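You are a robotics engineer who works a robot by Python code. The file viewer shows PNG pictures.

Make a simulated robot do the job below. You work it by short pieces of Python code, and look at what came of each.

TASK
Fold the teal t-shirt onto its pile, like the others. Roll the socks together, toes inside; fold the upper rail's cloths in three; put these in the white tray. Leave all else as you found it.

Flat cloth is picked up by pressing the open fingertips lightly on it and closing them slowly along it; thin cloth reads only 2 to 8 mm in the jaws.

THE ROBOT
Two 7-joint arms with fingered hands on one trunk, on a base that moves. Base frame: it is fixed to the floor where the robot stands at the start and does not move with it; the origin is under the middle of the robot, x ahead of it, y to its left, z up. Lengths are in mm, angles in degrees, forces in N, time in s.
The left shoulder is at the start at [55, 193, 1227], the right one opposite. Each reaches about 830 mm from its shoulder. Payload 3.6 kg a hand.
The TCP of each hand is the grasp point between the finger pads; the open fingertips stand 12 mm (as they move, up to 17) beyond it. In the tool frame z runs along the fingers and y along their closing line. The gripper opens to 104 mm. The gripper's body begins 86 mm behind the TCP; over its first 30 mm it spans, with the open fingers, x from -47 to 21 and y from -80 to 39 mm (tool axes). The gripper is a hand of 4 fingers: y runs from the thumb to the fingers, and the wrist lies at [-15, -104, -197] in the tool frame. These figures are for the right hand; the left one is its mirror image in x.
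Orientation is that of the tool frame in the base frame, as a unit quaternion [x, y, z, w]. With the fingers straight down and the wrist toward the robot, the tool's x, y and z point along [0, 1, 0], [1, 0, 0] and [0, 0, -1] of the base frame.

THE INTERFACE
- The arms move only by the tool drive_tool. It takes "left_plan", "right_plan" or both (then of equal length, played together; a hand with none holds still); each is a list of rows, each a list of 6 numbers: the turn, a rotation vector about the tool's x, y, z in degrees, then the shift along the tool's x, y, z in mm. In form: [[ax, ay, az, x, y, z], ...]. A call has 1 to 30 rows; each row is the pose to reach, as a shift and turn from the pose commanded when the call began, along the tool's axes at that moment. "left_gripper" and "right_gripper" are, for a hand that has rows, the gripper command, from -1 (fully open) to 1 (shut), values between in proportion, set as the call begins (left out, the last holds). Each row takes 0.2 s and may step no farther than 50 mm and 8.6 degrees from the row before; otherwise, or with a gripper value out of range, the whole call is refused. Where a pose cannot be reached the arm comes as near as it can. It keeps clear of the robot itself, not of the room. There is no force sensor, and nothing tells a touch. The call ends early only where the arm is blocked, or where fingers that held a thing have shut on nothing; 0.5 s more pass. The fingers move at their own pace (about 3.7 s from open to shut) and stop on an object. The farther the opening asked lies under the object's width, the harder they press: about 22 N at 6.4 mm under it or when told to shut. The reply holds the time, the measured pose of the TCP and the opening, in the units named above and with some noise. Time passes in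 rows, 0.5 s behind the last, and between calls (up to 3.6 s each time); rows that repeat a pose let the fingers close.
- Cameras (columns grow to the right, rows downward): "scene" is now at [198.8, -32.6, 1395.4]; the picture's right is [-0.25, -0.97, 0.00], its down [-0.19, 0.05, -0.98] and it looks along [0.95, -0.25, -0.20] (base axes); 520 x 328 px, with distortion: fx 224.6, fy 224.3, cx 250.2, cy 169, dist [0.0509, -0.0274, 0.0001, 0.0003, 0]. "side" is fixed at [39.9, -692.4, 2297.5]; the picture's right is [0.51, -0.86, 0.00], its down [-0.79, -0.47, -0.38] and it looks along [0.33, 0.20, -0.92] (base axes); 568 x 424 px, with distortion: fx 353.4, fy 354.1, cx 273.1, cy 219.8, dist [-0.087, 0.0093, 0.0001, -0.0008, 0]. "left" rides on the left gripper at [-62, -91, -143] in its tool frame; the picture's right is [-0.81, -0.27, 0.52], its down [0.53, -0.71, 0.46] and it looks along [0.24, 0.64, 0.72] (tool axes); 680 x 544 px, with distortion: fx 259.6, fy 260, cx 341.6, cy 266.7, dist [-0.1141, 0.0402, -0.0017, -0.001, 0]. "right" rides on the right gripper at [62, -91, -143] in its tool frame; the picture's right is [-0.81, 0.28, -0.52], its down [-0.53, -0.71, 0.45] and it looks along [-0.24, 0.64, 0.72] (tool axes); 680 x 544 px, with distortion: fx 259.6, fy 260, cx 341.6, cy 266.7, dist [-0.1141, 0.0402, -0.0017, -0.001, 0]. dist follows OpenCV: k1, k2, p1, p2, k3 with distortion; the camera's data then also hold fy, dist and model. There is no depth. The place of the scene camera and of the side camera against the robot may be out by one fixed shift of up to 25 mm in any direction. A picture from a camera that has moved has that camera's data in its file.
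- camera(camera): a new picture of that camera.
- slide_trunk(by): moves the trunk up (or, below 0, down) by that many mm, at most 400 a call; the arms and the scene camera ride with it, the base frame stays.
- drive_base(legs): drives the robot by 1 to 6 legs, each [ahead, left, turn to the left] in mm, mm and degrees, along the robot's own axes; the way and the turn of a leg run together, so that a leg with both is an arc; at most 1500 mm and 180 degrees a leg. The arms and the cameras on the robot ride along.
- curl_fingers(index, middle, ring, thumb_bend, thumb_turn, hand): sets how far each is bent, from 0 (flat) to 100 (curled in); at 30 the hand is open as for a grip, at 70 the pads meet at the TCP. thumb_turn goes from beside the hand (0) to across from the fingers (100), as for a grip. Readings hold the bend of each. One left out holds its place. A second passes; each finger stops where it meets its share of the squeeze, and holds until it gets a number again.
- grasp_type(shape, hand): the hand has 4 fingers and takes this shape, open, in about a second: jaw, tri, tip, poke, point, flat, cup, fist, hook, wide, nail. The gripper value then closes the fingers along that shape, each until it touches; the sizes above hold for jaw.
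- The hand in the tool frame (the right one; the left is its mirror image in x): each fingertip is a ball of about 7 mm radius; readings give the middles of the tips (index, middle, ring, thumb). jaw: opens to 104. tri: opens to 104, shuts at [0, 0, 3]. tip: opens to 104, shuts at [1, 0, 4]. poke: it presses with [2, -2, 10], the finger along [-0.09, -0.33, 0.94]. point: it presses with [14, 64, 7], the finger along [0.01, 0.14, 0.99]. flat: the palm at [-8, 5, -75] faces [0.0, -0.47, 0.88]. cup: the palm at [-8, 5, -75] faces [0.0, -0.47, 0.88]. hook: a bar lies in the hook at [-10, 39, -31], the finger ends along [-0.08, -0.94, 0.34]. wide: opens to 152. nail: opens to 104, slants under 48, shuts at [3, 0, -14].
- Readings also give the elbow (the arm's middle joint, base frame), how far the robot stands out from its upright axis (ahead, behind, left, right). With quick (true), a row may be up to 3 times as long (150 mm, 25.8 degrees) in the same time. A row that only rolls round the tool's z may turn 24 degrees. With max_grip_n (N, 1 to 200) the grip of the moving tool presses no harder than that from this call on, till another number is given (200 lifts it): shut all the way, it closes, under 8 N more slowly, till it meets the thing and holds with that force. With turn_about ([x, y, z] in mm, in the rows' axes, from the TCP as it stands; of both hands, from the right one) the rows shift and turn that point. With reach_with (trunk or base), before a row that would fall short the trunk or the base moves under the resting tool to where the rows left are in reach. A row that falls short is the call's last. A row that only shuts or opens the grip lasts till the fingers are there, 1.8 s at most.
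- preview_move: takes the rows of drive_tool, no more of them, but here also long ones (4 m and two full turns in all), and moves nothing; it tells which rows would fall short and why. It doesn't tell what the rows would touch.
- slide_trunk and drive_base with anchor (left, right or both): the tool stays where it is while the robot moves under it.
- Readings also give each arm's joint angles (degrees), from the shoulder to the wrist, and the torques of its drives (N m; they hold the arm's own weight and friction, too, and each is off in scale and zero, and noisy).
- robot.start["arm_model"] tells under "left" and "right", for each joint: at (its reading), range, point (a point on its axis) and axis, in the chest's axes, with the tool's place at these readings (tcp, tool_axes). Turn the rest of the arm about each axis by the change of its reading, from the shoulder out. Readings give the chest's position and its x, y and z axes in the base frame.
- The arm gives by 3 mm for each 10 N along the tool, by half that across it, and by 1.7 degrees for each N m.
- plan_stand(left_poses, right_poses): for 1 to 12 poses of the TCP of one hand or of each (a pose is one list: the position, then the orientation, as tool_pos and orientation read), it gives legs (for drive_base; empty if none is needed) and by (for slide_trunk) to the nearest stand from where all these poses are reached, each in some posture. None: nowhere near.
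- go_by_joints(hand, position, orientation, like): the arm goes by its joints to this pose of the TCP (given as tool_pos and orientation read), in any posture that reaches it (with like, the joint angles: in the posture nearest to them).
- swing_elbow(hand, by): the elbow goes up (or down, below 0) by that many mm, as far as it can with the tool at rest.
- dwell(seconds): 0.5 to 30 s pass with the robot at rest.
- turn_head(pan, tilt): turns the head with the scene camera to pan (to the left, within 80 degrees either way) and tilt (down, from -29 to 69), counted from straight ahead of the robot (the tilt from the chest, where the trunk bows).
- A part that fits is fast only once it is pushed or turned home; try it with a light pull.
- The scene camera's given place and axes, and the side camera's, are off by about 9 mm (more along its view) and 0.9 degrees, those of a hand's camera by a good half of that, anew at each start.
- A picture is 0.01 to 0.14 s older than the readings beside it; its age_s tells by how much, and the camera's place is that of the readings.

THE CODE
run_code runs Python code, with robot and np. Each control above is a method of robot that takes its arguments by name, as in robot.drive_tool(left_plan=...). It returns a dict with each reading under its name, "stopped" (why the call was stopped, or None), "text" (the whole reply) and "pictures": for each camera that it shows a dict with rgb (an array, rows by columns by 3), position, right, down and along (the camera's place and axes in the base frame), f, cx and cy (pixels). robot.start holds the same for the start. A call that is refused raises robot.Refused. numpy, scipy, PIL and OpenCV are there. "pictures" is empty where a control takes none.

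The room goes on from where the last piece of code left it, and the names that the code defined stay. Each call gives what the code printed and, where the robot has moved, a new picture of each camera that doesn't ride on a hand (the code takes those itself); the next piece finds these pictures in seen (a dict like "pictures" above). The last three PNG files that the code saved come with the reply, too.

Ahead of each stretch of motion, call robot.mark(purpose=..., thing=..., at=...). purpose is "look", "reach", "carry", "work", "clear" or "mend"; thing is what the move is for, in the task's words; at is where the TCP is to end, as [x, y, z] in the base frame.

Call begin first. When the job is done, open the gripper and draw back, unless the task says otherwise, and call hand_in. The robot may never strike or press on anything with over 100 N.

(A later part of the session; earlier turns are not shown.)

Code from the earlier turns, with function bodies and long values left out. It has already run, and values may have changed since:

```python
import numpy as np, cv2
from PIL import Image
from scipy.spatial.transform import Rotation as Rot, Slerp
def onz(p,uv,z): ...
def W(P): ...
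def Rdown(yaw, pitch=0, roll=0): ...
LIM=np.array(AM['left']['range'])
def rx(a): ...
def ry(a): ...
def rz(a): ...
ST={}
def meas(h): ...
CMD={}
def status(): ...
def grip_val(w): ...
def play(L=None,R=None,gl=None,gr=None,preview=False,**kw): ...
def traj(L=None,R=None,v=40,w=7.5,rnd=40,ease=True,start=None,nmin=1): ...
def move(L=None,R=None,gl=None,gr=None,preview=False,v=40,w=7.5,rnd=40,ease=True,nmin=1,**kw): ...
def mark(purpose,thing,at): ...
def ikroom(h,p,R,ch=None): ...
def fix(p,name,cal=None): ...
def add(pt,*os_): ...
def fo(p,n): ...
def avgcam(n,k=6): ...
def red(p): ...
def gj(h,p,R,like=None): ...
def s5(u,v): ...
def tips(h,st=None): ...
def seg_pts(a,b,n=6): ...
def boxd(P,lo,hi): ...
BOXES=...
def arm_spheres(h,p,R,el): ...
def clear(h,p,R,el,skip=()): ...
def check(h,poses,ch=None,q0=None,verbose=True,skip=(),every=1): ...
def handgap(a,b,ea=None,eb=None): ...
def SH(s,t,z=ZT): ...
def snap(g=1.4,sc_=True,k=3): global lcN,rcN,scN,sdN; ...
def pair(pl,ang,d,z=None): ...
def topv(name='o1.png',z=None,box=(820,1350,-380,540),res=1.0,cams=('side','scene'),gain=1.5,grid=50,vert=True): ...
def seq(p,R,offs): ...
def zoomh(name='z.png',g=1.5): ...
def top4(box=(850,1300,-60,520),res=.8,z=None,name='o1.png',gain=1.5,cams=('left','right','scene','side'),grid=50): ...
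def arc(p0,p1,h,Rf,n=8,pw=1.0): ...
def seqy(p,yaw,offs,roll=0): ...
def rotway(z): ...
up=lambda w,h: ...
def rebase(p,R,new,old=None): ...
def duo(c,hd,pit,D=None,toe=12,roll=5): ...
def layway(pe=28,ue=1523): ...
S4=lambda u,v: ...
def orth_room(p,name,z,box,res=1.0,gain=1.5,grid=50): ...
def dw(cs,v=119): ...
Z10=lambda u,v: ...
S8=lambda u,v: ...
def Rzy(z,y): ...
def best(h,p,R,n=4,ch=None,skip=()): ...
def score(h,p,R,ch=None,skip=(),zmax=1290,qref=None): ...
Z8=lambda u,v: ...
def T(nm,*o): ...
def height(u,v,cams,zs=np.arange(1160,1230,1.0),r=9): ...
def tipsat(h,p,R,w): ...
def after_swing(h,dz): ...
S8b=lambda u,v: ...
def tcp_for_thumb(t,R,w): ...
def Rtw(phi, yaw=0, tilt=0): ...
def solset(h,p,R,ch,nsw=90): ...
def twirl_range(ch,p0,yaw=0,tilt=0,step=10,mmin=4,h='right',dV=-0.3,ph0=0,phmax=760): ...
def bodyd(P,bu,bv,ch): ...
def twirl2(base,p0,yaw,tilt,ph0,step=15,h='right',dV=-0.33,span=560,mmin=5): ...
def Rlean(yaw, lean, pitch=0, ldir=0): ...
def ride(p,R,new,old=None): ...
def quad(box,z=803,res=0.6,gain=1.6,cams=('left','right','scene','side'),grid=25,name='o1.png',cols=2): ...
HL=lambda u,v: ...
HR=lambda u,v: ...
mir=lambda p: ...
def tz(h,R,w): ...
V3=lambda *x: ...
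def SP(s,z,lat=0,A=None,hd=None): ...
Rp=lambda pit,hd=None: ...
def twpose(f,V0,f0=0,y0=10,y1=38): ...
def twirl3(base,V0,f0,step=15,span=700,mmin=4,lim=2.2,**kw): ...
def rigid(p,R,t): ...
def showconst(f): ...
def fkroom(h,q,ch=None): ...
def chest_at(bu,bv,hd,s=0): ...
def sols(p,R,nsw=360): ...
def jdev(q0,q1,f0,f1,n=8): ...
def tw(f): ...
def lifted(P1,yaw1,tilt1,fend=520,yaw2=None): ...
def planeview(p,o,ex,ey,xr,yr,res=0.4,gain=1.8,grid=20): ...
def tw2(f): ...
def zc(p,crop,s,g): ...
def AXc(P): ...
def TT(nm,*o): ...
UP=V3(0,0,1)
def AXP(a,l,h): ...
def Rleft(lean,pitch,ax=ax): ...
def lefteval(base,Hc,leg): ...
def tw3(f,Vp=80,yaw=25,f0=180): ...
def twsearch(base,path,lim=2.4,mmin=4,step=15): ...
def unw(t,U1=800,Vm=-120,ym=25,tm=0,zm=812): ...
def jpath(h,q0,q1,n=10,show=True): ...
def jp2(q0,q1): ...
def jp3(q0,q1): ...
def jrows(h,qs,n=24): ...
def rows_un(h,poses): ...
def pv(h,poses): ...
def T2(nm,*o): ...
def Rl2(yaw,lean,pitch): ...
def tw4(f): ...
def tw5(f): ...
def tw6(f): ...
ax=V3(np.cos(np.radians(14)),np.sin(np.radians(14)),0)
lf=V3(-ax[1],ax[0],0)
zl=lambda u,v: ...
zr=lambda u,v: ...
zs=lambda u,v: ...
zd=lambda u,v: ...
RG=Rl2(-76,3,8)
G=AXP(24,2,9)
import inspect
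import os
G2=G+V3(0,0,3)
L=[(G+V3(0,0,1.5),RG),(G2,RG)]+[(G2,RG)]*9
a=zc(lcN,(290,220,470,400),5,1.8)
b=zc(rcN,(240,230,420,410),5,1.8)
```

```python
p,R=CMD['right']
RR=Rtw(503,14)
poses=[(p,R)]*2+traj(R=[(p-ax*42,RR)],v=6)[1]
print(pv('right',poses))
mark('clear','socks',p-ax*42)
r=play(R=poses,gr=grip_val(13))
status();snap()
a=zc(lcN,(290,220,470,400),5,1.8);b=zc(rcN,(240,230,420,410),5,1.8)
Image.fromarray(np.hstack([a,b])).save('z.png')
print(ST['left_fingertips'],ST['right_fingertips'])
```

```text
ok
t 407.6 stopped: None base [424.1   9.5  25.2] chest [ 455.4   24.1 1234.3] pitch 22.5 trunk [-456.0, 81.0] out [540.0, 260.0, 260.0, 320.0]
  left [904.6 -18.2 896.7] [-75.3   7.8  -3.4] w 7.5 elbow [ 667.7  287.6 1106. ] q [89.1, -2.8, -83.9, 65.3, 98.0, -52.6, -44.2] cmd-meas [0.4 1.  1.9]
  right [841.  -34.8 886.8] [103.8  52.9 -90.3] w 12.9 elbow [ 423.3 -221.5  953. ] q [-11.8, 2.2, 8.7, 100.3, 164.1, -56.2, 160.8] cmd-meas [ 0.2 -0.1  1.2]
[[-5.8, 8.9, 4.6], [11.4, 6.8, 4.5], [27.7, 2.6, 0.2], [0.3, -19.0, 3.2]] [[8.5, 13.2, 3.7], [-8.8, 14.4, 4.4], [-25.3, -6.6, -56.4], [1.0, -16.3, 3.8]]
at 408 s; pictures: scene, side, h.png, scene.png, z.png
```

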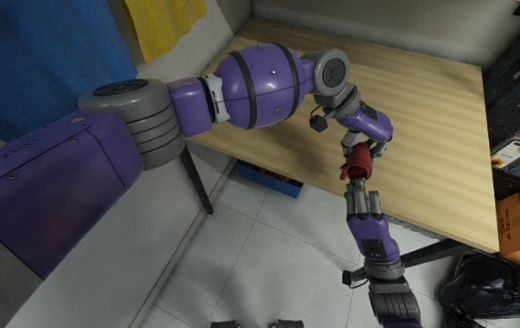

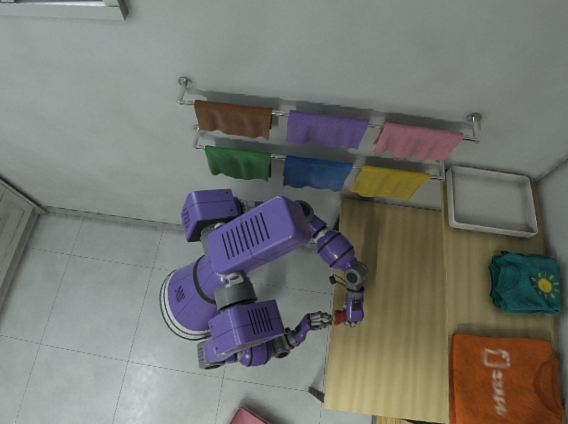

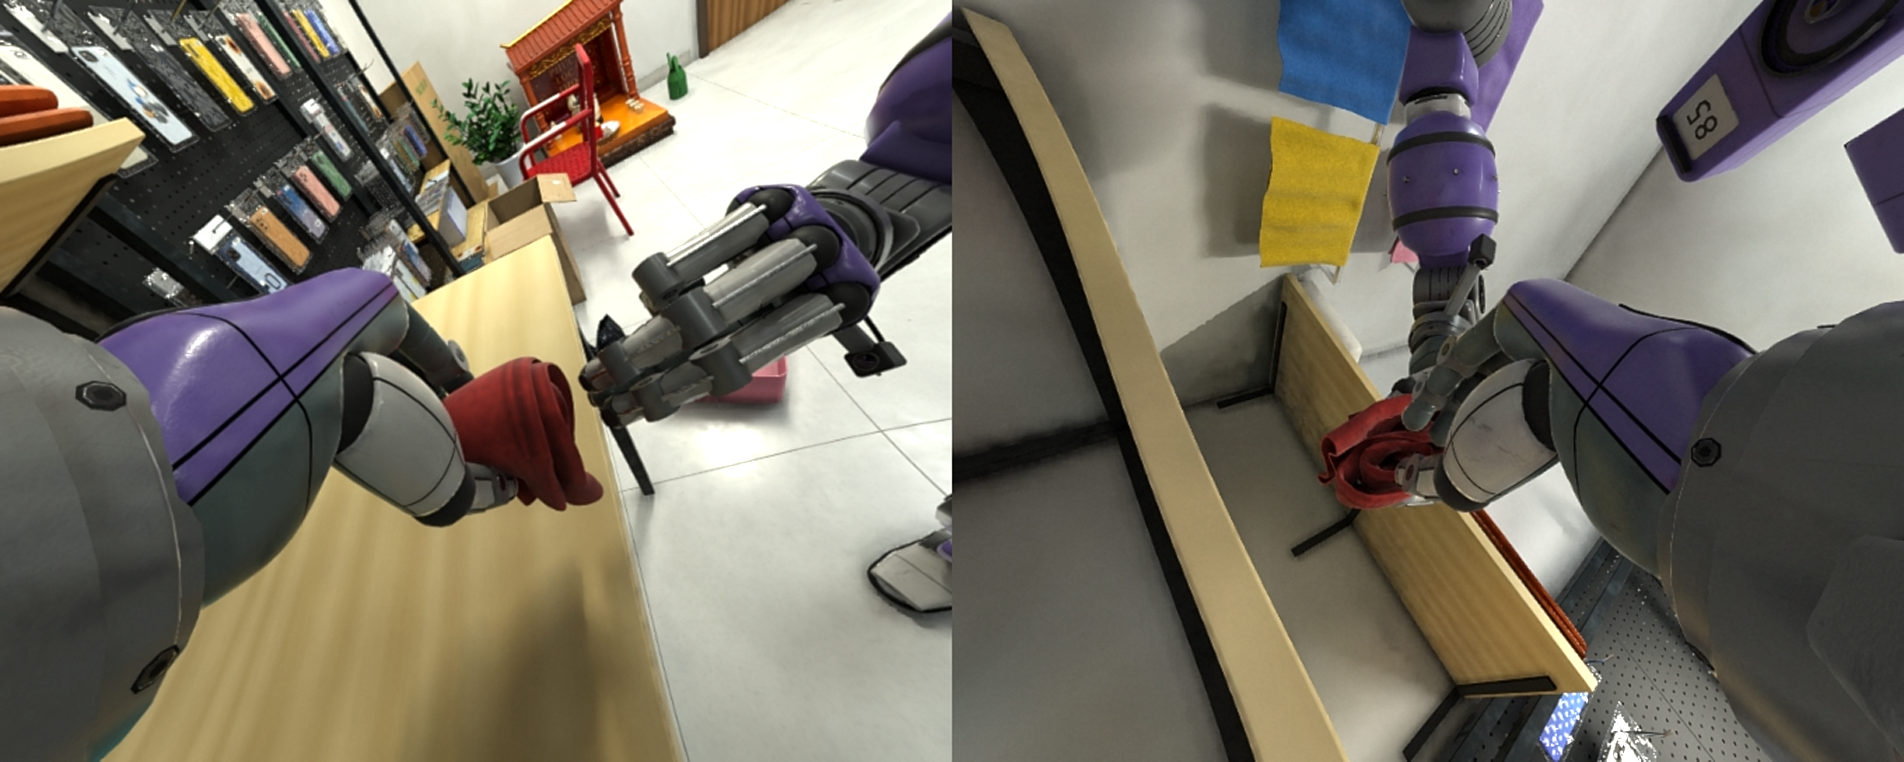

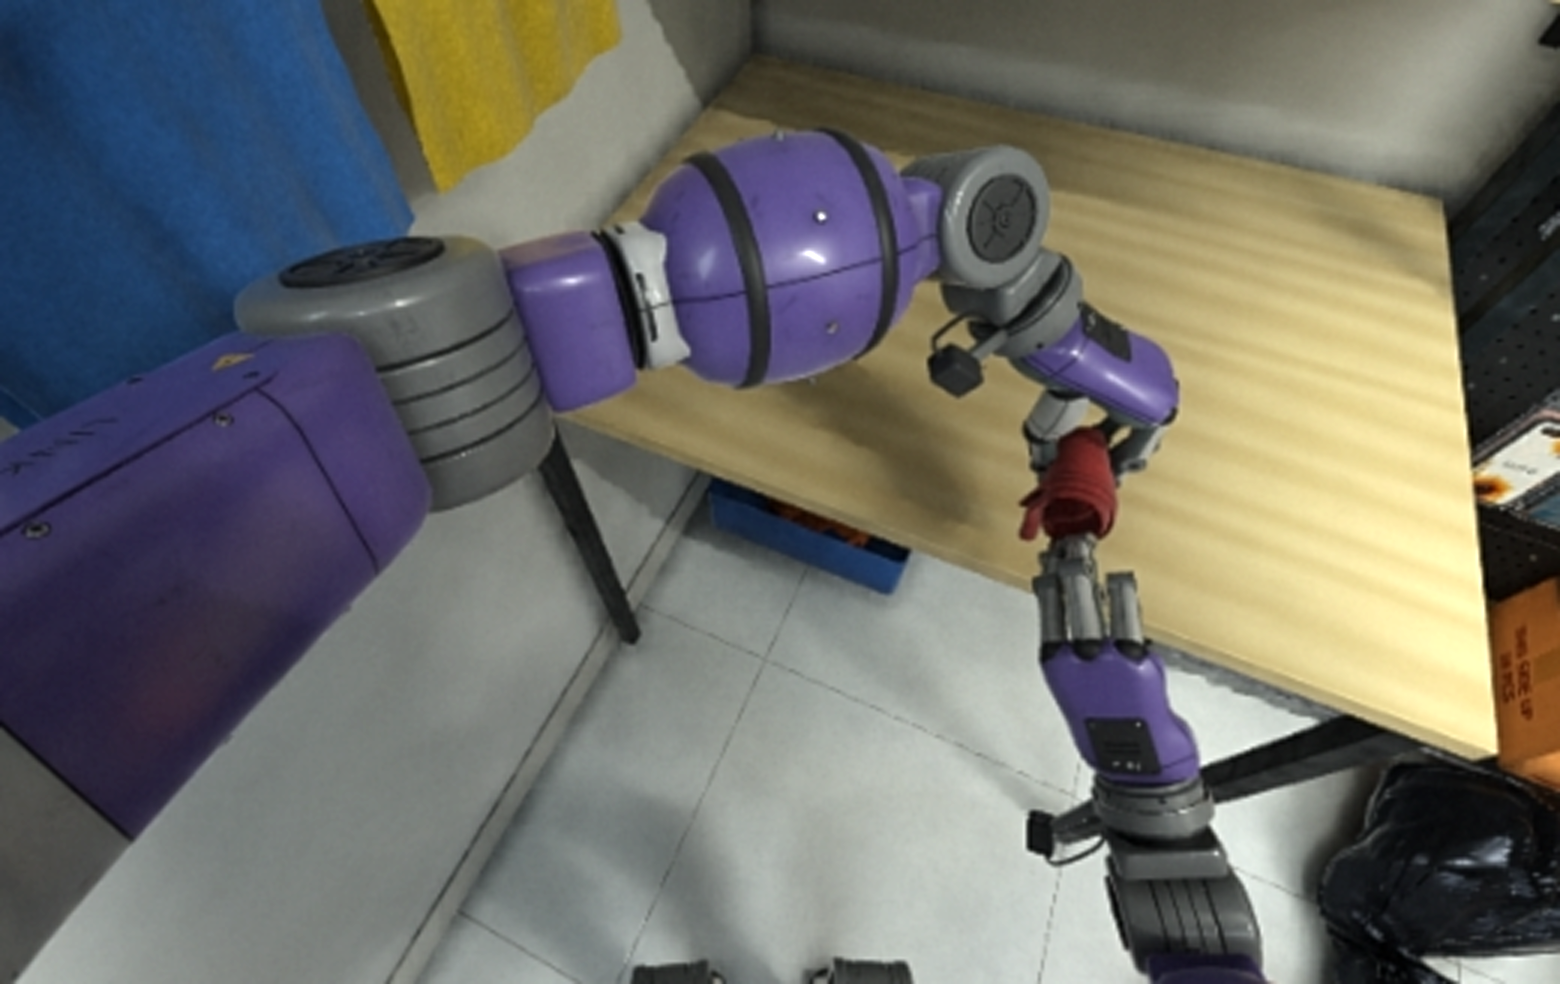

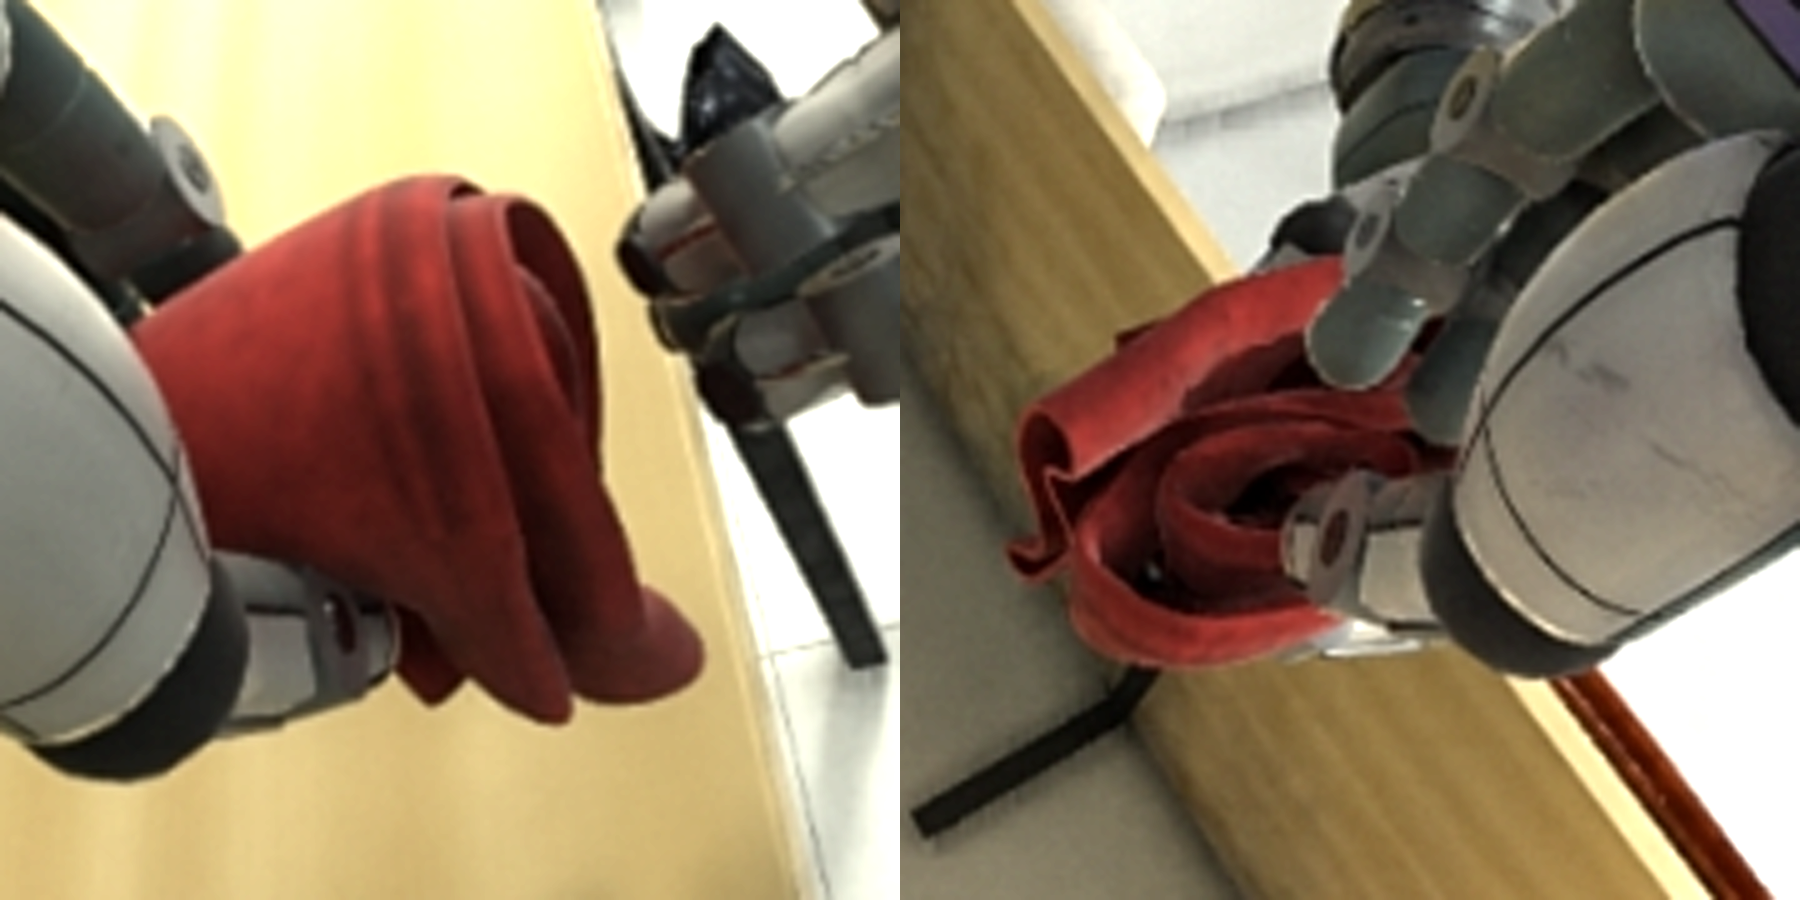

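```python
def chest_at(bu,bv,hd,s=0):
    f=np.interp(s,[-400,0,60,81],[138,37,0,-15]);pit=np.interp(s,[-400,0,60,81],[47,22.5,11.9,8]);Rz=rz(np.radians(hd))
    return np.array([bu,bv,0])+Rz@np.array([f,0,1234.8+s*1.04]),Rz@ry(np.radians(pit))
def Rc(pitch,rho,tw=0):
    # cloth plane normal V; pitch 0: fingers down, 90: toward the wall; rho: lean toward +U in the cloth's plane
    return rz(np.radians(tw))@rx(np.radians(pitch))@ry(np.radians(-rho))@Rdown(90,0)
print(Rc(0,30).T.round(2),Rc(90,30).T.round(2))
print(np.array(LIM).tolist())
def bestsol(h,p,R,ch,skip=(),n=1):
    sol,d=ikroom(h,p,R,ch)
    if not len(sol): return None,d
    sc=[min(s[10],25)+min(clear(h,p,R,s[7:10],skip)[0],40)*.6-0.03*(abs(s[4])+abs(s[6])) for s in sol]
    j=int(np.argmax(sc));return sol[j],d
def rep(name,c,pit,rl,rr,D,ch,skip=()):
    o=name+' ';P={}
    for h,sg,rho in(('left',-1,rl),('right',1,rr)):
        p=V3(*c)+V3(sg*D/2,0,0);R=Rc(pit,rho);s,d=bestsol(h,p,R,ch,skip);P[h]=(p,R,s)
        o+=f'| {h[0]} d{d:.0f} '+('NOIK' if s is None else f'q{s[:7].round().astype(int).tolist()} el{s[7:10].round().astype(int).tolist()} m{s[10]:.0f} c{clear(h,p,R,s[7:10],skip)[0]:.0f}')
    if P['left'][2] is not None and P['right'][2] is not None:
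        o+=' gap %.0f'%handgap(P['left'][:2],P['right'][:2],P['left'][2][7:10],P['right'][2][7:10])
    print(o)
for base,tr in(((729,70,40),0),((729,90,45),30),((729,110,50),0)):
    ch=chest_at(*base,tr);print(base,tr)
    for nm,c,pit in(('top',(1355,430,1405),50),('mid',(1355,325,1320),40),('far',(1355,450,1240),25),('end',(1355,340,1165),15)):
        rep(nm,c,pit,38,22,170,ch,skip=('up',))
```

```text
[[-0.9  0.  -0.5]
 [ 0.   1.   0. ]
 [ 0.5  0.  -0.9]] [[-0.9  0.5  0. ]
 [ 0.  -0.   1. ]
 [ 0.5  0.9 -0. ]]
[[-66.0, 170.0], [-23.0, 147.0], [-147.0, 147.0], [2.0, 144.0], [-164.0, 164.0], [-115.0, 115.0], [-172.0, 172.0]]
(729, 70, 40) 0
top | l d525 q[141, -4, -92, 70, 24, -95, 107] el[888, 392, 1373] m19 c101| r d592 q[121, 2, 33, 33, 27, -64, -64] el[1147, 131, 1299] m25 c101 gap 23
mid | l d518 q[140, -15, -94, 73, 35, -106, 122] el[917, 339, 1362] m8 c132| r d540 q[108, 1, 40, 64, 20, -91, -66] el[1150, 141, 1223] m24 c40 gap 3
far | l d501 q[136, 2, -103, 79, 44, -89, 132] el[880, 425, 1348] m25 c54| r d596 q[113, 3, 16, 28, 24, -66, -63] el[1149, 140, 1258] m26 c73 gap 22
end | l d495 q[127, -7, -97, 81, -136, 99, -37] el[919, 391, 1301] m16 c-5| r d545 q[119, 44, -83, 62, 101, -47, -40] el[1207, -34, 1259] m51 c16 gap 55
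(729, 90, 45) 30
top | l d541 q[128, -12, -86, 63, 15, -93, 105] el[884, 382, 1368] m11 c111| r d574 q[111, 2, 45, 47, 19, -72, -68] el[1134, 175, 1299] m25 c101 gap 10
mid | l d538 NOIK| r d527 q[143, 58, -121, 69, -23, 26, 112] el[1183, -84, 1357] m26 c101
far | l d524 q[117, -6, -89, 71, 27, -92, 124] el[878, 422, 1310] m17 c52| r d580 q[100, 3, 32, 42, 12, -74, -68] el[1135, 178, 1248] m26 c69 gap 10
end | l d520 q[107, -16, -86, 72, 25, -100, 133] el[907, 377, 1262] m7 c-5| r d535 q[105, 52, -73, 66, 95, -48, -41] el[1205, -32, 1259] m64 c16 gap 54
(729, 110, 50) 0
top | l d555 q[140, -21, -85, 57, 22, -91, 104] el[882, 376, 1361] m2 c111| r d550 q[120, 3, 54, 59, 8, -85, -69] el[1139, 237, 1287] m26 c80 gap 0
mid | l d552 NOIK| r d507 q[1, 121, 19, 77, 3, 27, 98] el[1169, -73, 1376] m26 c101
far | l d530 q[128, -14, -89, 68, 33, -93, 124] el[881, 426, 1306] m9 c47| r d547 q[111, 47, -55, 61, 84, -54, -35] el[1223, 70, 1238] m59 c47 gap 58
end | l d528 NOIK| r d504 q[124, 68, -88, 78, 101, -47, -37] el[1217, -40, 1256] m46 c16
at 408 s; pictures: none, as the robot has not moved
```

```python
sc=fix(scN,'scene')
print('leg foot',W(onz(sc,(632/3,641/3),0)),'bin',W(onz(sc,(712/3,522/3),0)),W(onz(sc,(890/3,593/3),0)))
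import itertools,time
def Rc2(al,pitch,rho,tw=0):
    return rz(np.radians(-al+tw))@rx(np.radians(pitch))@ry(np.radians(-rho))@Rdown(90,0)
def armscore(h,p,R,ch,skip=('up','tray','shelf')):
    sol,d=ikroom(h,p,R,ch)
    if not len(sol): return -50-max(0,d-600),None
    best=(-99,None)
    for s in sol[::2]:
        if abs(s[4])>140 or abs(s[6])>140: continue
        el=s[7:10];wr=p+R@np.array([15 if h=='left' else -15,-104,-197])
        P=np.array([el,el+(wr-el)*.45,el+(wr-el)*.65]);c=1e9
        for k in('low','shelf','tray','up'):
            lo,hi=BOXES[k];c=min(c,(boxd(P,lo,hi)-58).min())
        sc_=min(s[10],c*.6,(600-d)*.8,20)
        if sc_>best[0]: best=(sc_,s)
    return best
def laypts(al,cen,D):
    n=V3(np.sin(np.radians(al)),np.cos(np.radians(al)),0);t=V3(n[1],-n[0],0)
    out=[]
    for s,z,pit in((55,1405,45),(-60,1315,25),(65,1240,20),(-38,1163,10)):
        c=V3(cen[0],cen[1],z)+n*s;out.append((c-t*D/2,c+t*D/2,pit))
    return out
t0=time.time();res=[]
for al,cen in((0,(1340,372)),(15,(1346,394)),(28,(1348,415))):
    pts=laypts(al,cen,160)
    for bv,hd,tr in itertools.product((40,90,140),(25,35,45,55),(0,)):
        ch=chest_at(729,bv,hd,tr)
        shl=ch[0]+ch[1]@[20,193,0]
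        if shl[1]>340: continue
        o=[]
        for h,i in(('left',0),('right',1)):
            b=[]
            for rho in(0,15,30):
                b.append(round(min(armscore(h,p[i],Rc2(al,p[2],rho),ch)[0] for p in pts)))
            o.append(b)
        if max(o[0])>0 and max(o[1])>0: print(al,bv,hd,tr,o)
print(time.time()-t0)
```

```text
leg foot [883.9 510.7   0. ] bin [1201.9  486.5    0. ] [1200.4   67.2    0. ]
0 40 35 0 [[-80, 3, 14], [-126, -84, 3]]
0 40 45 0 [[-110, -60, 2], [-95, -53, 20]]
0 90 35 0 [[-89, -50, 8], [-101, -58, 20]]
0 140 25 0 [[-75, 0, 2], [-113, -69, 18]]
15 40 45 0 [[-82, 7, 15], [-76, 5, 20]]
15 40 55 0 [[-111, -67, 5], [1, 20, 20]]
15 90 35 0 [[-51, 8, 3], [-82, 2, 20]]
15 90 45 0 [[-80, 3, 7], [-1, 20, 20]]
15 90 55 0 [[-107, -62, 2], [20, 20, 20]]
15 140 25 0 [[2, 4, -13], [-91, -55, 20]]
15 140 35 0 [[-54, 4, -3], [-59, 20, 20]]
15 140 45 0 [[-82, -50, 2], [16, 20, 20]]
28 40 45 0 [[-77, 4, -7], [-60, 9, 20]]
28 90 35 0 [[7, 0, -5], [-64, 7, 20]]
28 140 25 0 [[1, -11, -3], [-72, 3, 19]]
28 140 35 0 [[1, -8, -11], [8, 20, 20]]
1.4619338512420654
at 408 s; pictures: none, as the robot has not moved
```

```python
BX=dict(BOXES);BX['up']=([250,440,1310],[845,485,1447]);BX['rail']=([250,447,1423],[1180,545,1445]);BX['low']=([250,440,1020],[1125,485,1208]);BX['lowrail']=([250,447,1186],[1180,545,1208])
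def armscore(h,p,R,ch,keys=('low','lowrail','shelf','tray','up','rail','wallL'),qlim=150):
    sol,d=ikroom(h,p,R,ch)
    if not len(sol): return -50-max(0,d-600),None
    sol=sol[(abs(sol[:,4])<qlim)&(abs(sol[:,6])<qlim)]
    if not len(sol): return -49,None
    sg=1 if h=='left' else -1
    sh=ch[0]+ch[1]@[20,193*sg,0];wr=p+R@np.array([15*sg,-104,-197]);el=sol[:,7:10]
    P=np.stack([el,el+(wr-el)*.45,el+(wr-el)*.65,el+(sh-el)*.35,el+(sh-el)*.7],1)
    c=np.min([(boxd(P,*BX[k])-60).min(1) for k in keys],0)
    s=np.minimum(np.minimum(sol[:,10],c*.6),min((600-d)*.8,25));j=s.argmax()
    return s[j],sol[j]
def laypts(al,cen,D):
    n=V3(np.sin(np.radians(al)),np.cos(np.radians(al)),0);t=V3(n[1],-n[0],0)
    out=[]
    for s,z,pits in((55,1405,(20,35,50)),(-55,1315,(0,15,30)),(65,1240,(0,15,30)),(-38,1163,(0,15))):
        c=V3(cen[0],cen[1],z)+n*s;out.append((c-t*D/2,c+t*D/2,pits))
    return out
t0=time.time();res=[]
for al,cen in((0,(1340,375)),(12,(1345,392)),(25,(1348,412))):
    pts=laypts(al,cen,160)
    for bv,hd,tr in itertools.product((30,70,110,150),(20,28,36,44),(0,40,80)):
        ch=chest_at(729,bv,hd,tr)
        shl=ch[0]+ch[1]@[20,193,0]
        if shl[1]>345: continue
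        o=[]
        for h,i in(('left',0),('right',1)):
            b=[]
            for rho,tw in((10,0),(20,0),(30,0),(20,-15)):
                b.append(round(min(max(armscore(h,p[i],Rc2(al,q,rho,tw),ch)[0] for q in p[2]) for p in pts)))
            o.append(b)
        if max(o[0][:3])>8 and max(o[1][:3])>8: print(al,bv,hd,tr,o)
print(time.time()-t0)
```

```text
0 30 36 0 [[-50, 11, 20, 16], [-88, -62, 9, 14]]
0 30 44 40 [[-70, -50, 9, 10], [-72, 4, 22, 23]]
0 70 36 0 [[-50, 6, 16, 11], [-70, 6, 25, 25]]
0 70 36 40 [[-51, 7, 16, 15], [-78, -1, 19, 22]]
0 110 28 0 [[0, 13, 9, 8], [-78, 0, 20, 25]]
0 110 28 40 [[1, 13, 11, 10], [-86, -58, 14, 19]]
0 110 36 0 [[-59, 1, 11, 9], [-54, 19, 25, 25]]
0 110 36 40 [[-60, 2, 11, 12], [-61, 14, 25, 25]]
0 110 36 80 [[-67, 1, 11, 11], [-78, 0, 20, 23]]
0 150 28 40 [[-52, 9, 9, 7], [-71, 7, 25, 25]]
0 150 28 80 [[-59, 8, 9, 8], [-87, -58, 15, 18]]
12 30 36 0 [[14, 18, 15, 14], [-68, 2, 14, 11]]
12 30 44 0 [[2, 12, 16, 14], [5, 21, 25, 25]]
12 30 44 40 [[-50, 12, 18, 17], [-58, 10, 24, 20]]
12 70 28 0 [[12, 13, 8, 6], [-74, -2, 12, 10]]
12 70 36 0 [[10, 12, 11, 9], [1, 18, 25, 25]]
12 70 36 40 [[10, 14, 13, 12], [-62, 8, 23, 20]]
12 70 44 0 [[-50, 8, 12, 10], [19, 25, 25, 25]]
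12 70 44 40 [[-50, 8, 12, 11], [11, 25, 25, 25]]
12 70 44 80 [[-54, 7, 13, 13], [-57, 12, 25, 24]]
12 110 28 0 [[9, 8, 5, 2], [-56, 14, 25, 25]]
12 110 28 40 [[10, 11, 10, 11], [-68, 4, 20, 18]]
12 110 36 0 [[5, 9, 6, 3], [15, 25, 25, 25]]
12 110 36 40 [[5, 11, 8, 6], [7, 25, 25, 25]]
12 110 36 80 [[4, 12, 10, 10], [-63, 8, 24, 22]]
12 150 20 40 [[9, 7, 7, 6], [-76, -1, 16, 15]]
12 150 28 80 [[9, 7, 7, 7], [-70, 3, 19, 19]]
25 30 36 0 [[16, 14, 13, 13], [-56, 5, 12, 4]]
25 30 44 0 [[12, 15, 10, 10], [16, 25, 25, 25]]
25 30 44 40 [[7, 17, 15, 13], [4, 14, 20, 13]]
25 70 28 0 [[8, 7, 11, 8], [-59, 4, 12, 4]]
25 70 36 0 [[12, 9, 7, 7], [14, 25, 25, 25]]
25 70 36 40 [[11, 11, 10, 9], [2, 13, 21, 13]]
25 70 44 0 [[11, 9, 6, 3], [25, 25, 25, 25]]
25 70 44 40 [[10, 12, 8, 8], [23, 25, 25, 25]]
25 70 44 80 [[0, 13, 12, 10], [6, 17, 24, 18]]
25 110 28 40 [[9, 9, 8, 8], [-2, 10, 19, 13]]
25 110 36 40 [[11, 6, 4, 4], [19, 25, 25, 25]]
25 110 36 80 [[12, 10, 8, 7], [3, 15, 23, 18]]
8.417057752609253
at 408 s; pictures: none, as the robot has not moved
```

```python
BX['upN']=([250,440,1310],[845,485,1447])
UC=1003;D=165
seq=[('pre',385,1400,80),('stroke',445,1418,78),('pinch',447,1300,112),('out',380,1400,100),('up',310,1610,85)]
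t0=time.time();res=[]
for du,bv,hd,tr in itertools.product((300,370,440,510),(-110,-60,-10,40),(35,45,55,65),(0,50)):
    ch=chest_at(UC-du,bv,hd,tr);o=[]
    for h,sg in(('left',-1),('right',1)):
        o.append([round(armscore(h,V3(UC+sg*D/2,v,z),Rc(p,20),ch,qlim=130)[0]) for n,v,z,p in seq])
    res.append((min(min(o[0]),min(o[1])),sum(o[0])+sum(o[1]),du,bv,hd,tr,o))
res.sort(reverse=True)
for r_ in res[:14]: print(r_)
print(time.time()-t0)
```

```text
(24, 249, 370, -110, 65, 50, [[25, 25, 25, 25, 24], [25, 25, 25, 25, 25]])
(24, 249, 370, -110, 65, 0, [[25, 25, 25, 25, 24], [25, 25, 25, 25, 25]])
(24, 249, 300, -110, 65, 50, [[25, 25, 25, 25, 24], [25, 25, 25, 25, 25]])
(23, 248, 440, -110, 55, 0, [[25, 25, 25, 25, 23], [25, 25, 25, 25, 25]])
(23, 248, 370, -110, 55, 0, [[25, 25, 25, 25, 23], [25, 25, 25, 25, 25]])
(22, 244, 300, -110, 65, 0, [[23, 25, 25, 24, 22], [25, 25, 25, 25, 25]])
(22, 240, 370, -110, 45, 0, [[22, 25, 25, 22, 23], [25, 25, 23, 25, 25]])
(20, 240, 370, -60, 45, 50, [[22, 25, 25, 23, 20], [25, 25, 25, 25, 25]])
(19, 244, 440, -60, 55, 50, [[25, 25, 25, 25, 19], [25, 25, 25, 25, 25]])
(19, 244, 440, -60, 45, 0, [[25, 25, 25, 25, 19], [25, 25, 25, 25, 25]])
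(19, 240, 300, -110, 55, 50, [[19, 25, 25, 22, 24], [25, 25, 25, 25, 25]])
(19, 238, 440, -60, 55, 0, [[21, 23, 25, 25, 19], [25, 25, 25, 25, 25]])
(18, 243, 370, -60, 65, 50, [[25, 25, 25, 25, 18], [25, 25, 25, 25, 25]])
(18, 243, 370, -60, 55, 50, [[25, 25, 25, 25, 18], [25, 25, 25, 25, 25]])
1.0374255180358887
at 408 s; pictures: none, as the robot has not moved
```

```python
im1=planeview(fix(rcN,'right'),AXP(-16,0,0),-lf,UP,(-70,70),(-70,70),0.2,2.2,10)
im2=planeview(fix(lcN,'left'),AXP(0,22,0),-ax,UP,(-70,70),(-70,70),0.2,1.8,10)
im3=zc(scN,(325,135,390,200),700/65,1.8)
print(im1.shape,im2.shape,im3.shape)
Image.fromarray(np.hstack([im1[:700,:700],im2[:700,:700],cv2.resize(im3,(700,700))])).save('z.png')
print(AXc(meas('left')[0]))
```

```text
(700, 700, 3) (700, 700, 3) (700, 700, 3)
[23.4  1.1 10.1]
at 408 s; pictures: none, as the robot has not moved
```

View z.png

```text
The path z.png is not an absolute path, it should start with `/`. Maybe you meant /z.png?
```

```python
print(os.getcwd(),os.path.getmtime('z.png'),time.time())
Image.fromarray(np.hstack([im1[:700,:700],im2[:700,:700],cv2.resize(im3,(700,700))])).save('z2.png')
```

```text
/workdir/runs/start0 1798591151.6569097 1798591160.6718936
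at 408 s; pictures: none, as the robot has not moved
```

View /workdir/runs/start0/z2.png

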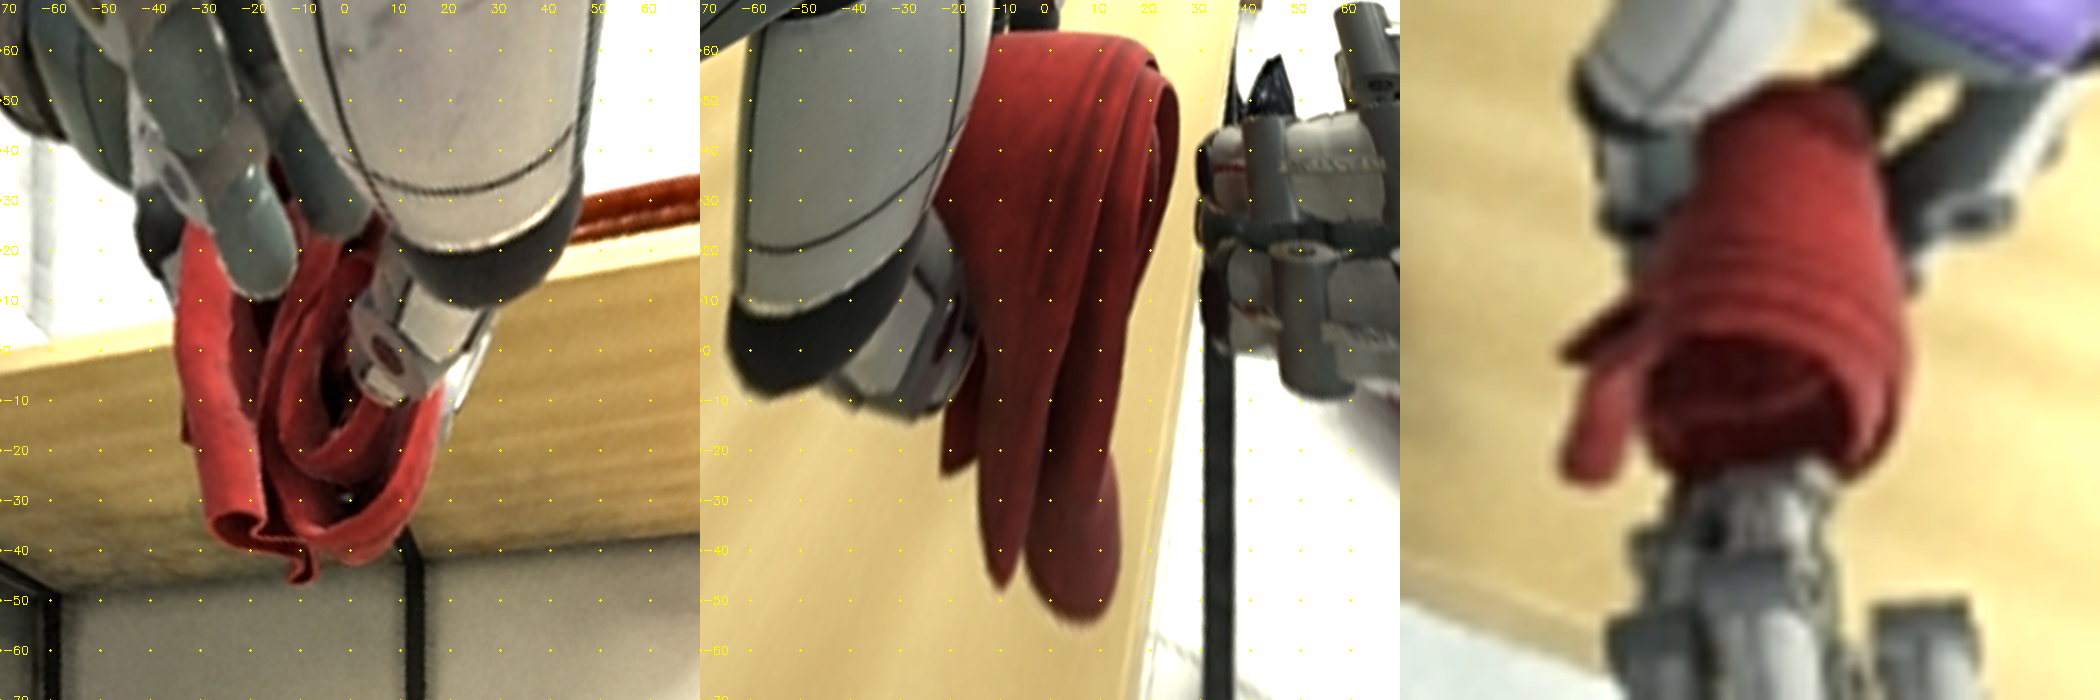

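```python
RB=(583,-100,52);chR=chest_at(*RB,0)
seq=[('pre',395,1435,78),('stroke',445,1418,78),('pinch',447,1300,112),('out',380,1400,100),('up',310,1600,85)]
for h,sg in(('left',-1),('right',1)):
    for n,v,z,p in seq:
        P=V3(UC+sg*D/2,v,z);R=Rc(p,20);sol,d=ikroom(h,P,R,chR)
        sol=sol[(abs(sol[:,4])<140)&(abs(sol[:,6])<140)&(sol[:,10]>15)]
        sol=sol[np.argsort(sol[:,9])]
        print(h,n,round(d),[ (s[:7].round().astype(int).tolist(),s[7:10].round().astype(int).tolist()) for s in sol[:9:4]])
```

```text
left pre 422 [([91, -5, -36, 102, -48, -77, 38], [684, 267, 1136]), ([96, 0, -42, 102, 137, 83, -137], [667, 292, 1158]), ([107, 10, -57, 102, -31, -93, 56], [633, 327, 1214])]
left stroke 435 [([85, -8, -26, 99, -50, -64, 36], [684, 253, 1109]), ([91, 2, -36, 99, 136, 73, -136], [656, 292, 1133]), ([95, 7, -44, 99, -39, -78, 50], [638, 314, 1156])]
left pinch 463 [([58, -5, -19, 91, -137, -30, 108], [620, 197, 990]), ([61, 1, -27, 91, -123, -36, 99], [603, 225, 997]), ([64, 7, -34, 91, -112, -42, 94], [587, 252, 1010])]
left out 408 [([70, -8, -32, 106, -74, -44, 44], [660, 220, 1038]), ([75, -1, -38, 106, -71, -52, 48], [645, 252, 1054]), ([80, 5, -44, 106, -67, -59, 51], [630, 281, 1075])]
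left up 473 [([122, -8, -42, 88, -34, -87, 37], [698, 259, 1300]), ([132, 1, -57, 88, -20, -93, 50], [659, 278, 1348]), ([144, 7, -72, 88, -5, -96, 64], [620, 274, 1400])]
right pre 470 [([88, -3, 0, 89, 26, -41, -18], [940, 67, 1126]), ([89, 7, -11, 89, 24, -36, -2], [979, 37, 1131]), ([94, 20, -27, 89, 17, -31, 22], [1022, -5, 1156])]
right stroke 505 [([90, -4, -3, 77, 26, -31, -20], [933, 76, 1136]), ([92, 5, -15, 77, 22, -27, -1], [968, 52, 1142]), ([96, 16, -32, 77, 10, -23, 28], [1008, 19, 1167])]
right pinch 559 [([76, -7, -7, 55, 3, 38, 10], [899, 61, 1067]), ([78, 1, -24, 55, 32, 41, -4], [933, 44, 1074]), ([83, 9, -43, 55, 56, 48, -14], [964, 31, 1094])]
right out 468 [([74, -5, 0, 89, 63, -10, -52], [911, 48, 1058]), ([74, -8, 3, 89, -113, 14, 121], [897, 57, 1059]), ([76, 9, -15, 89, 133, 6, -108], [964, 10, 1067])]
right up 482 [([108, 6, -1, 85, 27, -49, -5], [987, 50, 1233]), ([109, 13, -9, 85, 28, -45, 4], [1008, 28, 1237]), ([110, 19, -17, 85, 29, -42, 12], [1026, 3, 1244])]
at 408 s; pictures: none, as the robot has not moved
```

```python
q0=np.array(ST['right_joint angles']);print(q0)
qa=np.array([-5,14,6,116,146,-44,146]);qb=np.array([18,22,0,116,84,-34,84]);qc=np.array([55,18,-6,108,45,-34,35]);qd=np.array([89,7,-11,89,24,-36,-2])
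way=jrows('right',[q0,qa,qb,qc,qd],16)
prev=CMD['right'][1]
for p,R in way:
    print(p.round(),'z',R[:,2].round(2),'y',R[:,1].round(2),'wrist',(p+R@[-15,-104,-197]).round(),'cam',(p+R@[62,-91,-143]).round(),'rot',round(np.degrees(Rot.from_matrix(prev.T@R).magnitude())),'gap',round(handgap(CMD['left'],(p,R))));prev=R
S0=V3(958,-20,833);RS=Rl2(-74,0,45)
check('left',[(S0+V3(0,-10,35),RS),(S0,RS),(S0+V3(-8,30,20),RS),(S0+V3(-20,70,90),Rl2(-60,0,45))])
```

```text
[-11.8   2.2   8.7 100.3 164.1 -56.2 160.8]
[854. -19. 915.] z [1.  0.3 0.1] y [-0.2  0.7  0.7] wrist [ 692. -152.  837.] cam [732. -77. 795.] rot 11 gap 26
[863.  -5. 942.] z [0.9 0.3 0.2] y [-0.3  0.8  0.6] wrist [ 714. -150.  862.] cam [758. -79. 816.] rot 11 gap 16
[870.   8. 970.] z [0.9 0.3 0.3] y [-0.4  0.8  0.4] wrist [ 732. -146.  887.] cam [783. -81. 840.] rot 11 gap 5
[874.  20. 999.] z [0.9 0.3 0.4] y [-0.5  0.9  0.2] wrist [ 746. -142.  914.] cam [805. -83. 868.] rot 11 gap -5
[ 886.   48. 1012.] z [0.7 0.4 0.6] y [-0.3  0.9 -0.2] wrist [ 775. -128.  933.] cam [856. -91. 901.] rot 31 gap -15
[ 899.   73. 1026.] z [0.5 0.6 0.7] y [-0.1  0.8 -0.6] wrist [ 801. -115.  956.] cam [893. -93. 955.] rot 32 gap -33
[ 912.   94. 1038.] z [0.2 0.7 0.7] y [ 0.3  0.6 -0.7] wrist [ 824. -103.  981.] cam [ 910.  -86. 1018.] rot 33 gap -45
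[ 930.  110. 1049.] z [-0.   0.9  0.5] y [ 0.7  0.3 -0.6] wrist [ 846.  -93. 1008.] cam [ 907.  -67. 1076.] rot 33 gap -50
[ 956.  133. 1084.] z [-0.1  0.9  0.3] y [ 0.9  0.2 -0.3] wrist [ 875.  -71. 1044.] cam [ 909.  -36. 1125.] rot 24 gap -23
[ 984.  153. 1124.] z [-0.1  1.   0.1] y [1.  0.1 0. ] wrist [ 900.  -51. 1086.] cam [ 906.   -4. 1168.] rot 24 gap 12
[1012.  167. 1170.] z [ 0.   1.  -0.1] y [0.9 0.  0.4] wrist [ 919.  -32. 1133.] cam [ 903.   28. 1205.] rot 24 gap 38
[1039.  176. 1225.] z [ 0.2  1.  -0.2] y [ 0.7 -0.   0.7] wrist [ 932.  -16. 1185.] cam [ 903.   58. 1237.] rot 24 gap 69
[1062.  191. 1270.] z [ 0.3  0.9 -0.2] y [ 0.6 -0.   0.8] wrist [ 947.    5. 1226.] cam [ 916.   86. 1265.] rot 14 gap 87
[1079.  204. 1321.] z [ 0.5  0.8 -0.2] y [0.4 0.  0.9] wrist [ 955.   25. 1271.] cam [ 926.  112. 1296.] rot 14 gap 117
[1089.  216. 1377.] z [ 0.6  0.8 -0.2] y [0.3 0.1 1. ] wrist [ 956.   45. 1321.] cam [ 933.  137. 1332.] rot 14 gap 156
[1090.  225. 1437.] z [ 0.7  0.7 -0.2] y [0.1 0.2 1. ] wrist [ 950.   64. 1373.] cam [ 937.  157. 1370.] rot 14 gap 200
l 0 [958. -30. 868.] [-74.  45.   0.] d 600 q [  74.  -15.  -60.   21.  132.  -62. -109.] el [ 654.  211. 1057.] m 8 clr 84 table 0
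left 1 [958. -20. 833.] [-74.  45.   0.] NO IK d 618
l 2 [950.  10. 853.] [-74.  45.   0.] d 601 q [  74.  -12.  -58.   21.  131.  -66. -111.] el [ 648.  231. 1050.] m 11 clr 69 table 0
l 3 [938.  50. 923.] [-60.  45.   0.] d 514 q [ 67.  13. -63.  74. 122. -36. -81.] el [ 575.  345. 1015.] m 36 clr 43 low 5
at 408 s; pictures: none, as the robot has not moved
```

```python
qa=np.array([-8,8,26,110,148,-44,148]);qb=np.array([12,8,36,116,92,-30,88]);qc=np.array([52,8,18,112,48,-30,35]);qd=np.array([89,7,-11,89,24,-36,-2])
S0=V3(962,25,833);RS=Rl2(-54,0,45);fw=V3(np.cos(np.radians(-54)),np.sin(np.radians(-54)),0)
way=jrows('right',[q0,qa,qb,qc,qd],16)
prev=CMD['right'][1]
for p,R in way:
    print(p.round(),'wrist',(p+R@[-15,-104,-197]).round(),'cam',(p+R@[62,-91,-143]).round(),'rot',round(np.degrees(Rot.from_matrix(prev.T@R).magnitude())),'gap',round(handgap(CMD['left'],(p,R))),round(handgap((S0,RS),(p,R))));prev=R
check('left',[(S0+fw*12+UP*35,RS),(S0,RS),(S0-fw*30+UP*20,RS),(S0-fw*50+UP*90,Rl2(-40,0,50))])
print(tipsat('left',S0,RS,20),tipsat('left',S0+UP*5,RS,50), S0+RS@[-62,-91,-143])
```

```text
[865. -57. 902.] wrist [ 690. -177.  831.] cam [ 734. -105.  787.] rot 11 gap 25 102
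[887. -81. 919.] wrist [ 710. -198.  851.] cam [ 763. -138.  801.] rot 11 gap 23 111
[ 908. -106.  940.] wrist [ 727. -219.  873.] cam [ 790. -172.  820.] rot 11 gap 34 127
[ 926. -132.  964.] wrist [ 742. -239.  897.] cam [ 813. -207.  844.] rot 12 gap 50 150
[ 953. -132.  991.] wrist [ 769. -238.  921.] cam [ 855. -238.  882.] rot 29 gap 46 143
[ 976. -136. 1022.] wrist [ 792. -237.  946.] cam [ 883. -264.  936.] rot 30 gap 49 148
[ 996. -142. 1055.] wrist [ 812. -238.  973.] cam [ 893. -279. 1000.] rot 30 gap 74 171
[1013. -151. 1088.] wrist [ 828. -240. 1001.] cam [ 889. -280. 1061.] rot 30 gap 115 210
[1038.  -98. 1130.] wrist [ 866. -202. 1033.] cam [ 910. -224. 1114.] rot 21 gap 106 212
[1058.  -49. 1178.] wrist [ 898. -166. 1075.] cam [ 921. -166. 1167.] rot 22 gap 101 215
[1072.   -8. 1233.] wrist [ 921. -133. 1126.] cam [ 923. -108. 1218.] rot 23 gap 112 224
[1081.   25. 1294.] wrist [ 934. -103. 1184.] cam [ 921.  -54. 1264.] rot 23 gap 137 254
[1092.   86. 1325.] wrist [ 953.  -58. 1227.] cam [ 933.    7. 1293.] rot 14 gap 131 273
[1096.  142. 1360.] wrist [ 961.  -14. 1274.] cam [ 937.   65. 1320.] rot 16 gap 139 307
[1095.  189. 1398.] wrist [ 960.   27. 1324.] cam [ 938.  116. 1346.] rot 18 gap 164 350
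[1090.  225. 1437.] wrist [ 950.   64. 1373.] cam [ 937.  157. 1370.] rot 19 gap 200 397
l 0 [969.  15. 868.] [-54.  45.   0.] d 550 q [ 60.   0. -53.  59. 114. -35. -89.] el [582. 273. 988.] m 23 clr 84 table 0
l 1 [962.  25. 833.] [-54.  45.   0.] d 564 q [ 57.  -1. -49.  53. 116. -40. -98.] el [576. 260. 980.] m 22 clr 50 table 0
l 2 [944.  49. 853.] [-54.  45.   0.] d 538 q [ 55.   6. -50.  65. 112. -38. -89.] el [554. 292. 973.] m 29 clr 71 table 2
l 3 [933.  65. 923.] [-40.  50.   0.] d 463 q [ 46.  12. -46.  91.  85. -23. -58.] el [501. 308. 951.] m 35 clr 97 low 5
[array([966.,   9., 842.]), array([980.,  19., 842.]), array([991.,  31., 846.]), array([956.,  34., 818.])] [array([972.,   1., 858.]), array([986.,  11., 858.]), array([998.,  22., 861.]), array([950.,  42., 813.])] [814.6 122.4 869.8]
at 408 s; pictures: none, as the robot has not moved
```

```python
Lw=[(S0+fw*10+UP*42,RS),(S0,RS)]
Lp=traj(L=Lw,v=[16,9],w=6.5,rnd=15)[0]
qm=qa+(qb-qa)*0.4
n=max(len(Lp),14)
Lp=traj(L=Lw,v=[16,9],w=6.5,rnd=15,nmin=n)[0]
Rw=jrows('right',[q0,qa,qm],8)
Rp=traj(R=Rw,v=40,w=8,rnd=0,nmin=len(Lp))[1]
if len(Rp)>len(Lp): Lp=traj(L=Lw,v=[16,9],w=6.5,rnd=15,nmin=len(Rp))[0]
print(len(Lp),len(Rp),pv('left',Lp),pv('right',Rp))
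mark('carry','socks',S0)
r=play(L=Lp,R=Rp)
status();snap()
Image.fromarray(np.hstack([zc(lcN,(290,220,470,400),5,1.8),cv2.resize(zc(scN,(300,90,400,190),9,1.6),(900,900))])).save('z.png')
```

```text
14 14 ok ok
t 412.0 stopped: None base [424.1   9.5  25.2] chest [ 455.2   24.1 1234.9] pitch 22.5 trunk [-456.0, 81.0] out [540.0, 260.0, 260.0, 460.0]
  left [961.1  24.5 831. ] [-53.4  44.7  -0.3] w 7.3 elbow [576.5 264.  982. ] q [57.4, -0.7, -51.6, 52.8, 118.6, -38.1, -98.5] cmd-meas [0.9 0.5 2. ]
  right [ 967.5 -134.4 1007.8] [  76.4  -22.7 -132.6] w 12.9 elbow [ 494.  -252.2  940. ] q [-1.8, 11.2, 27.5, 112.3, 131.1, -35.1, 120.1] cmd-meas [-0.4  0.2  1.7]
at 412 s; pictures: scene, side, h.png, scene.png, z.png
```

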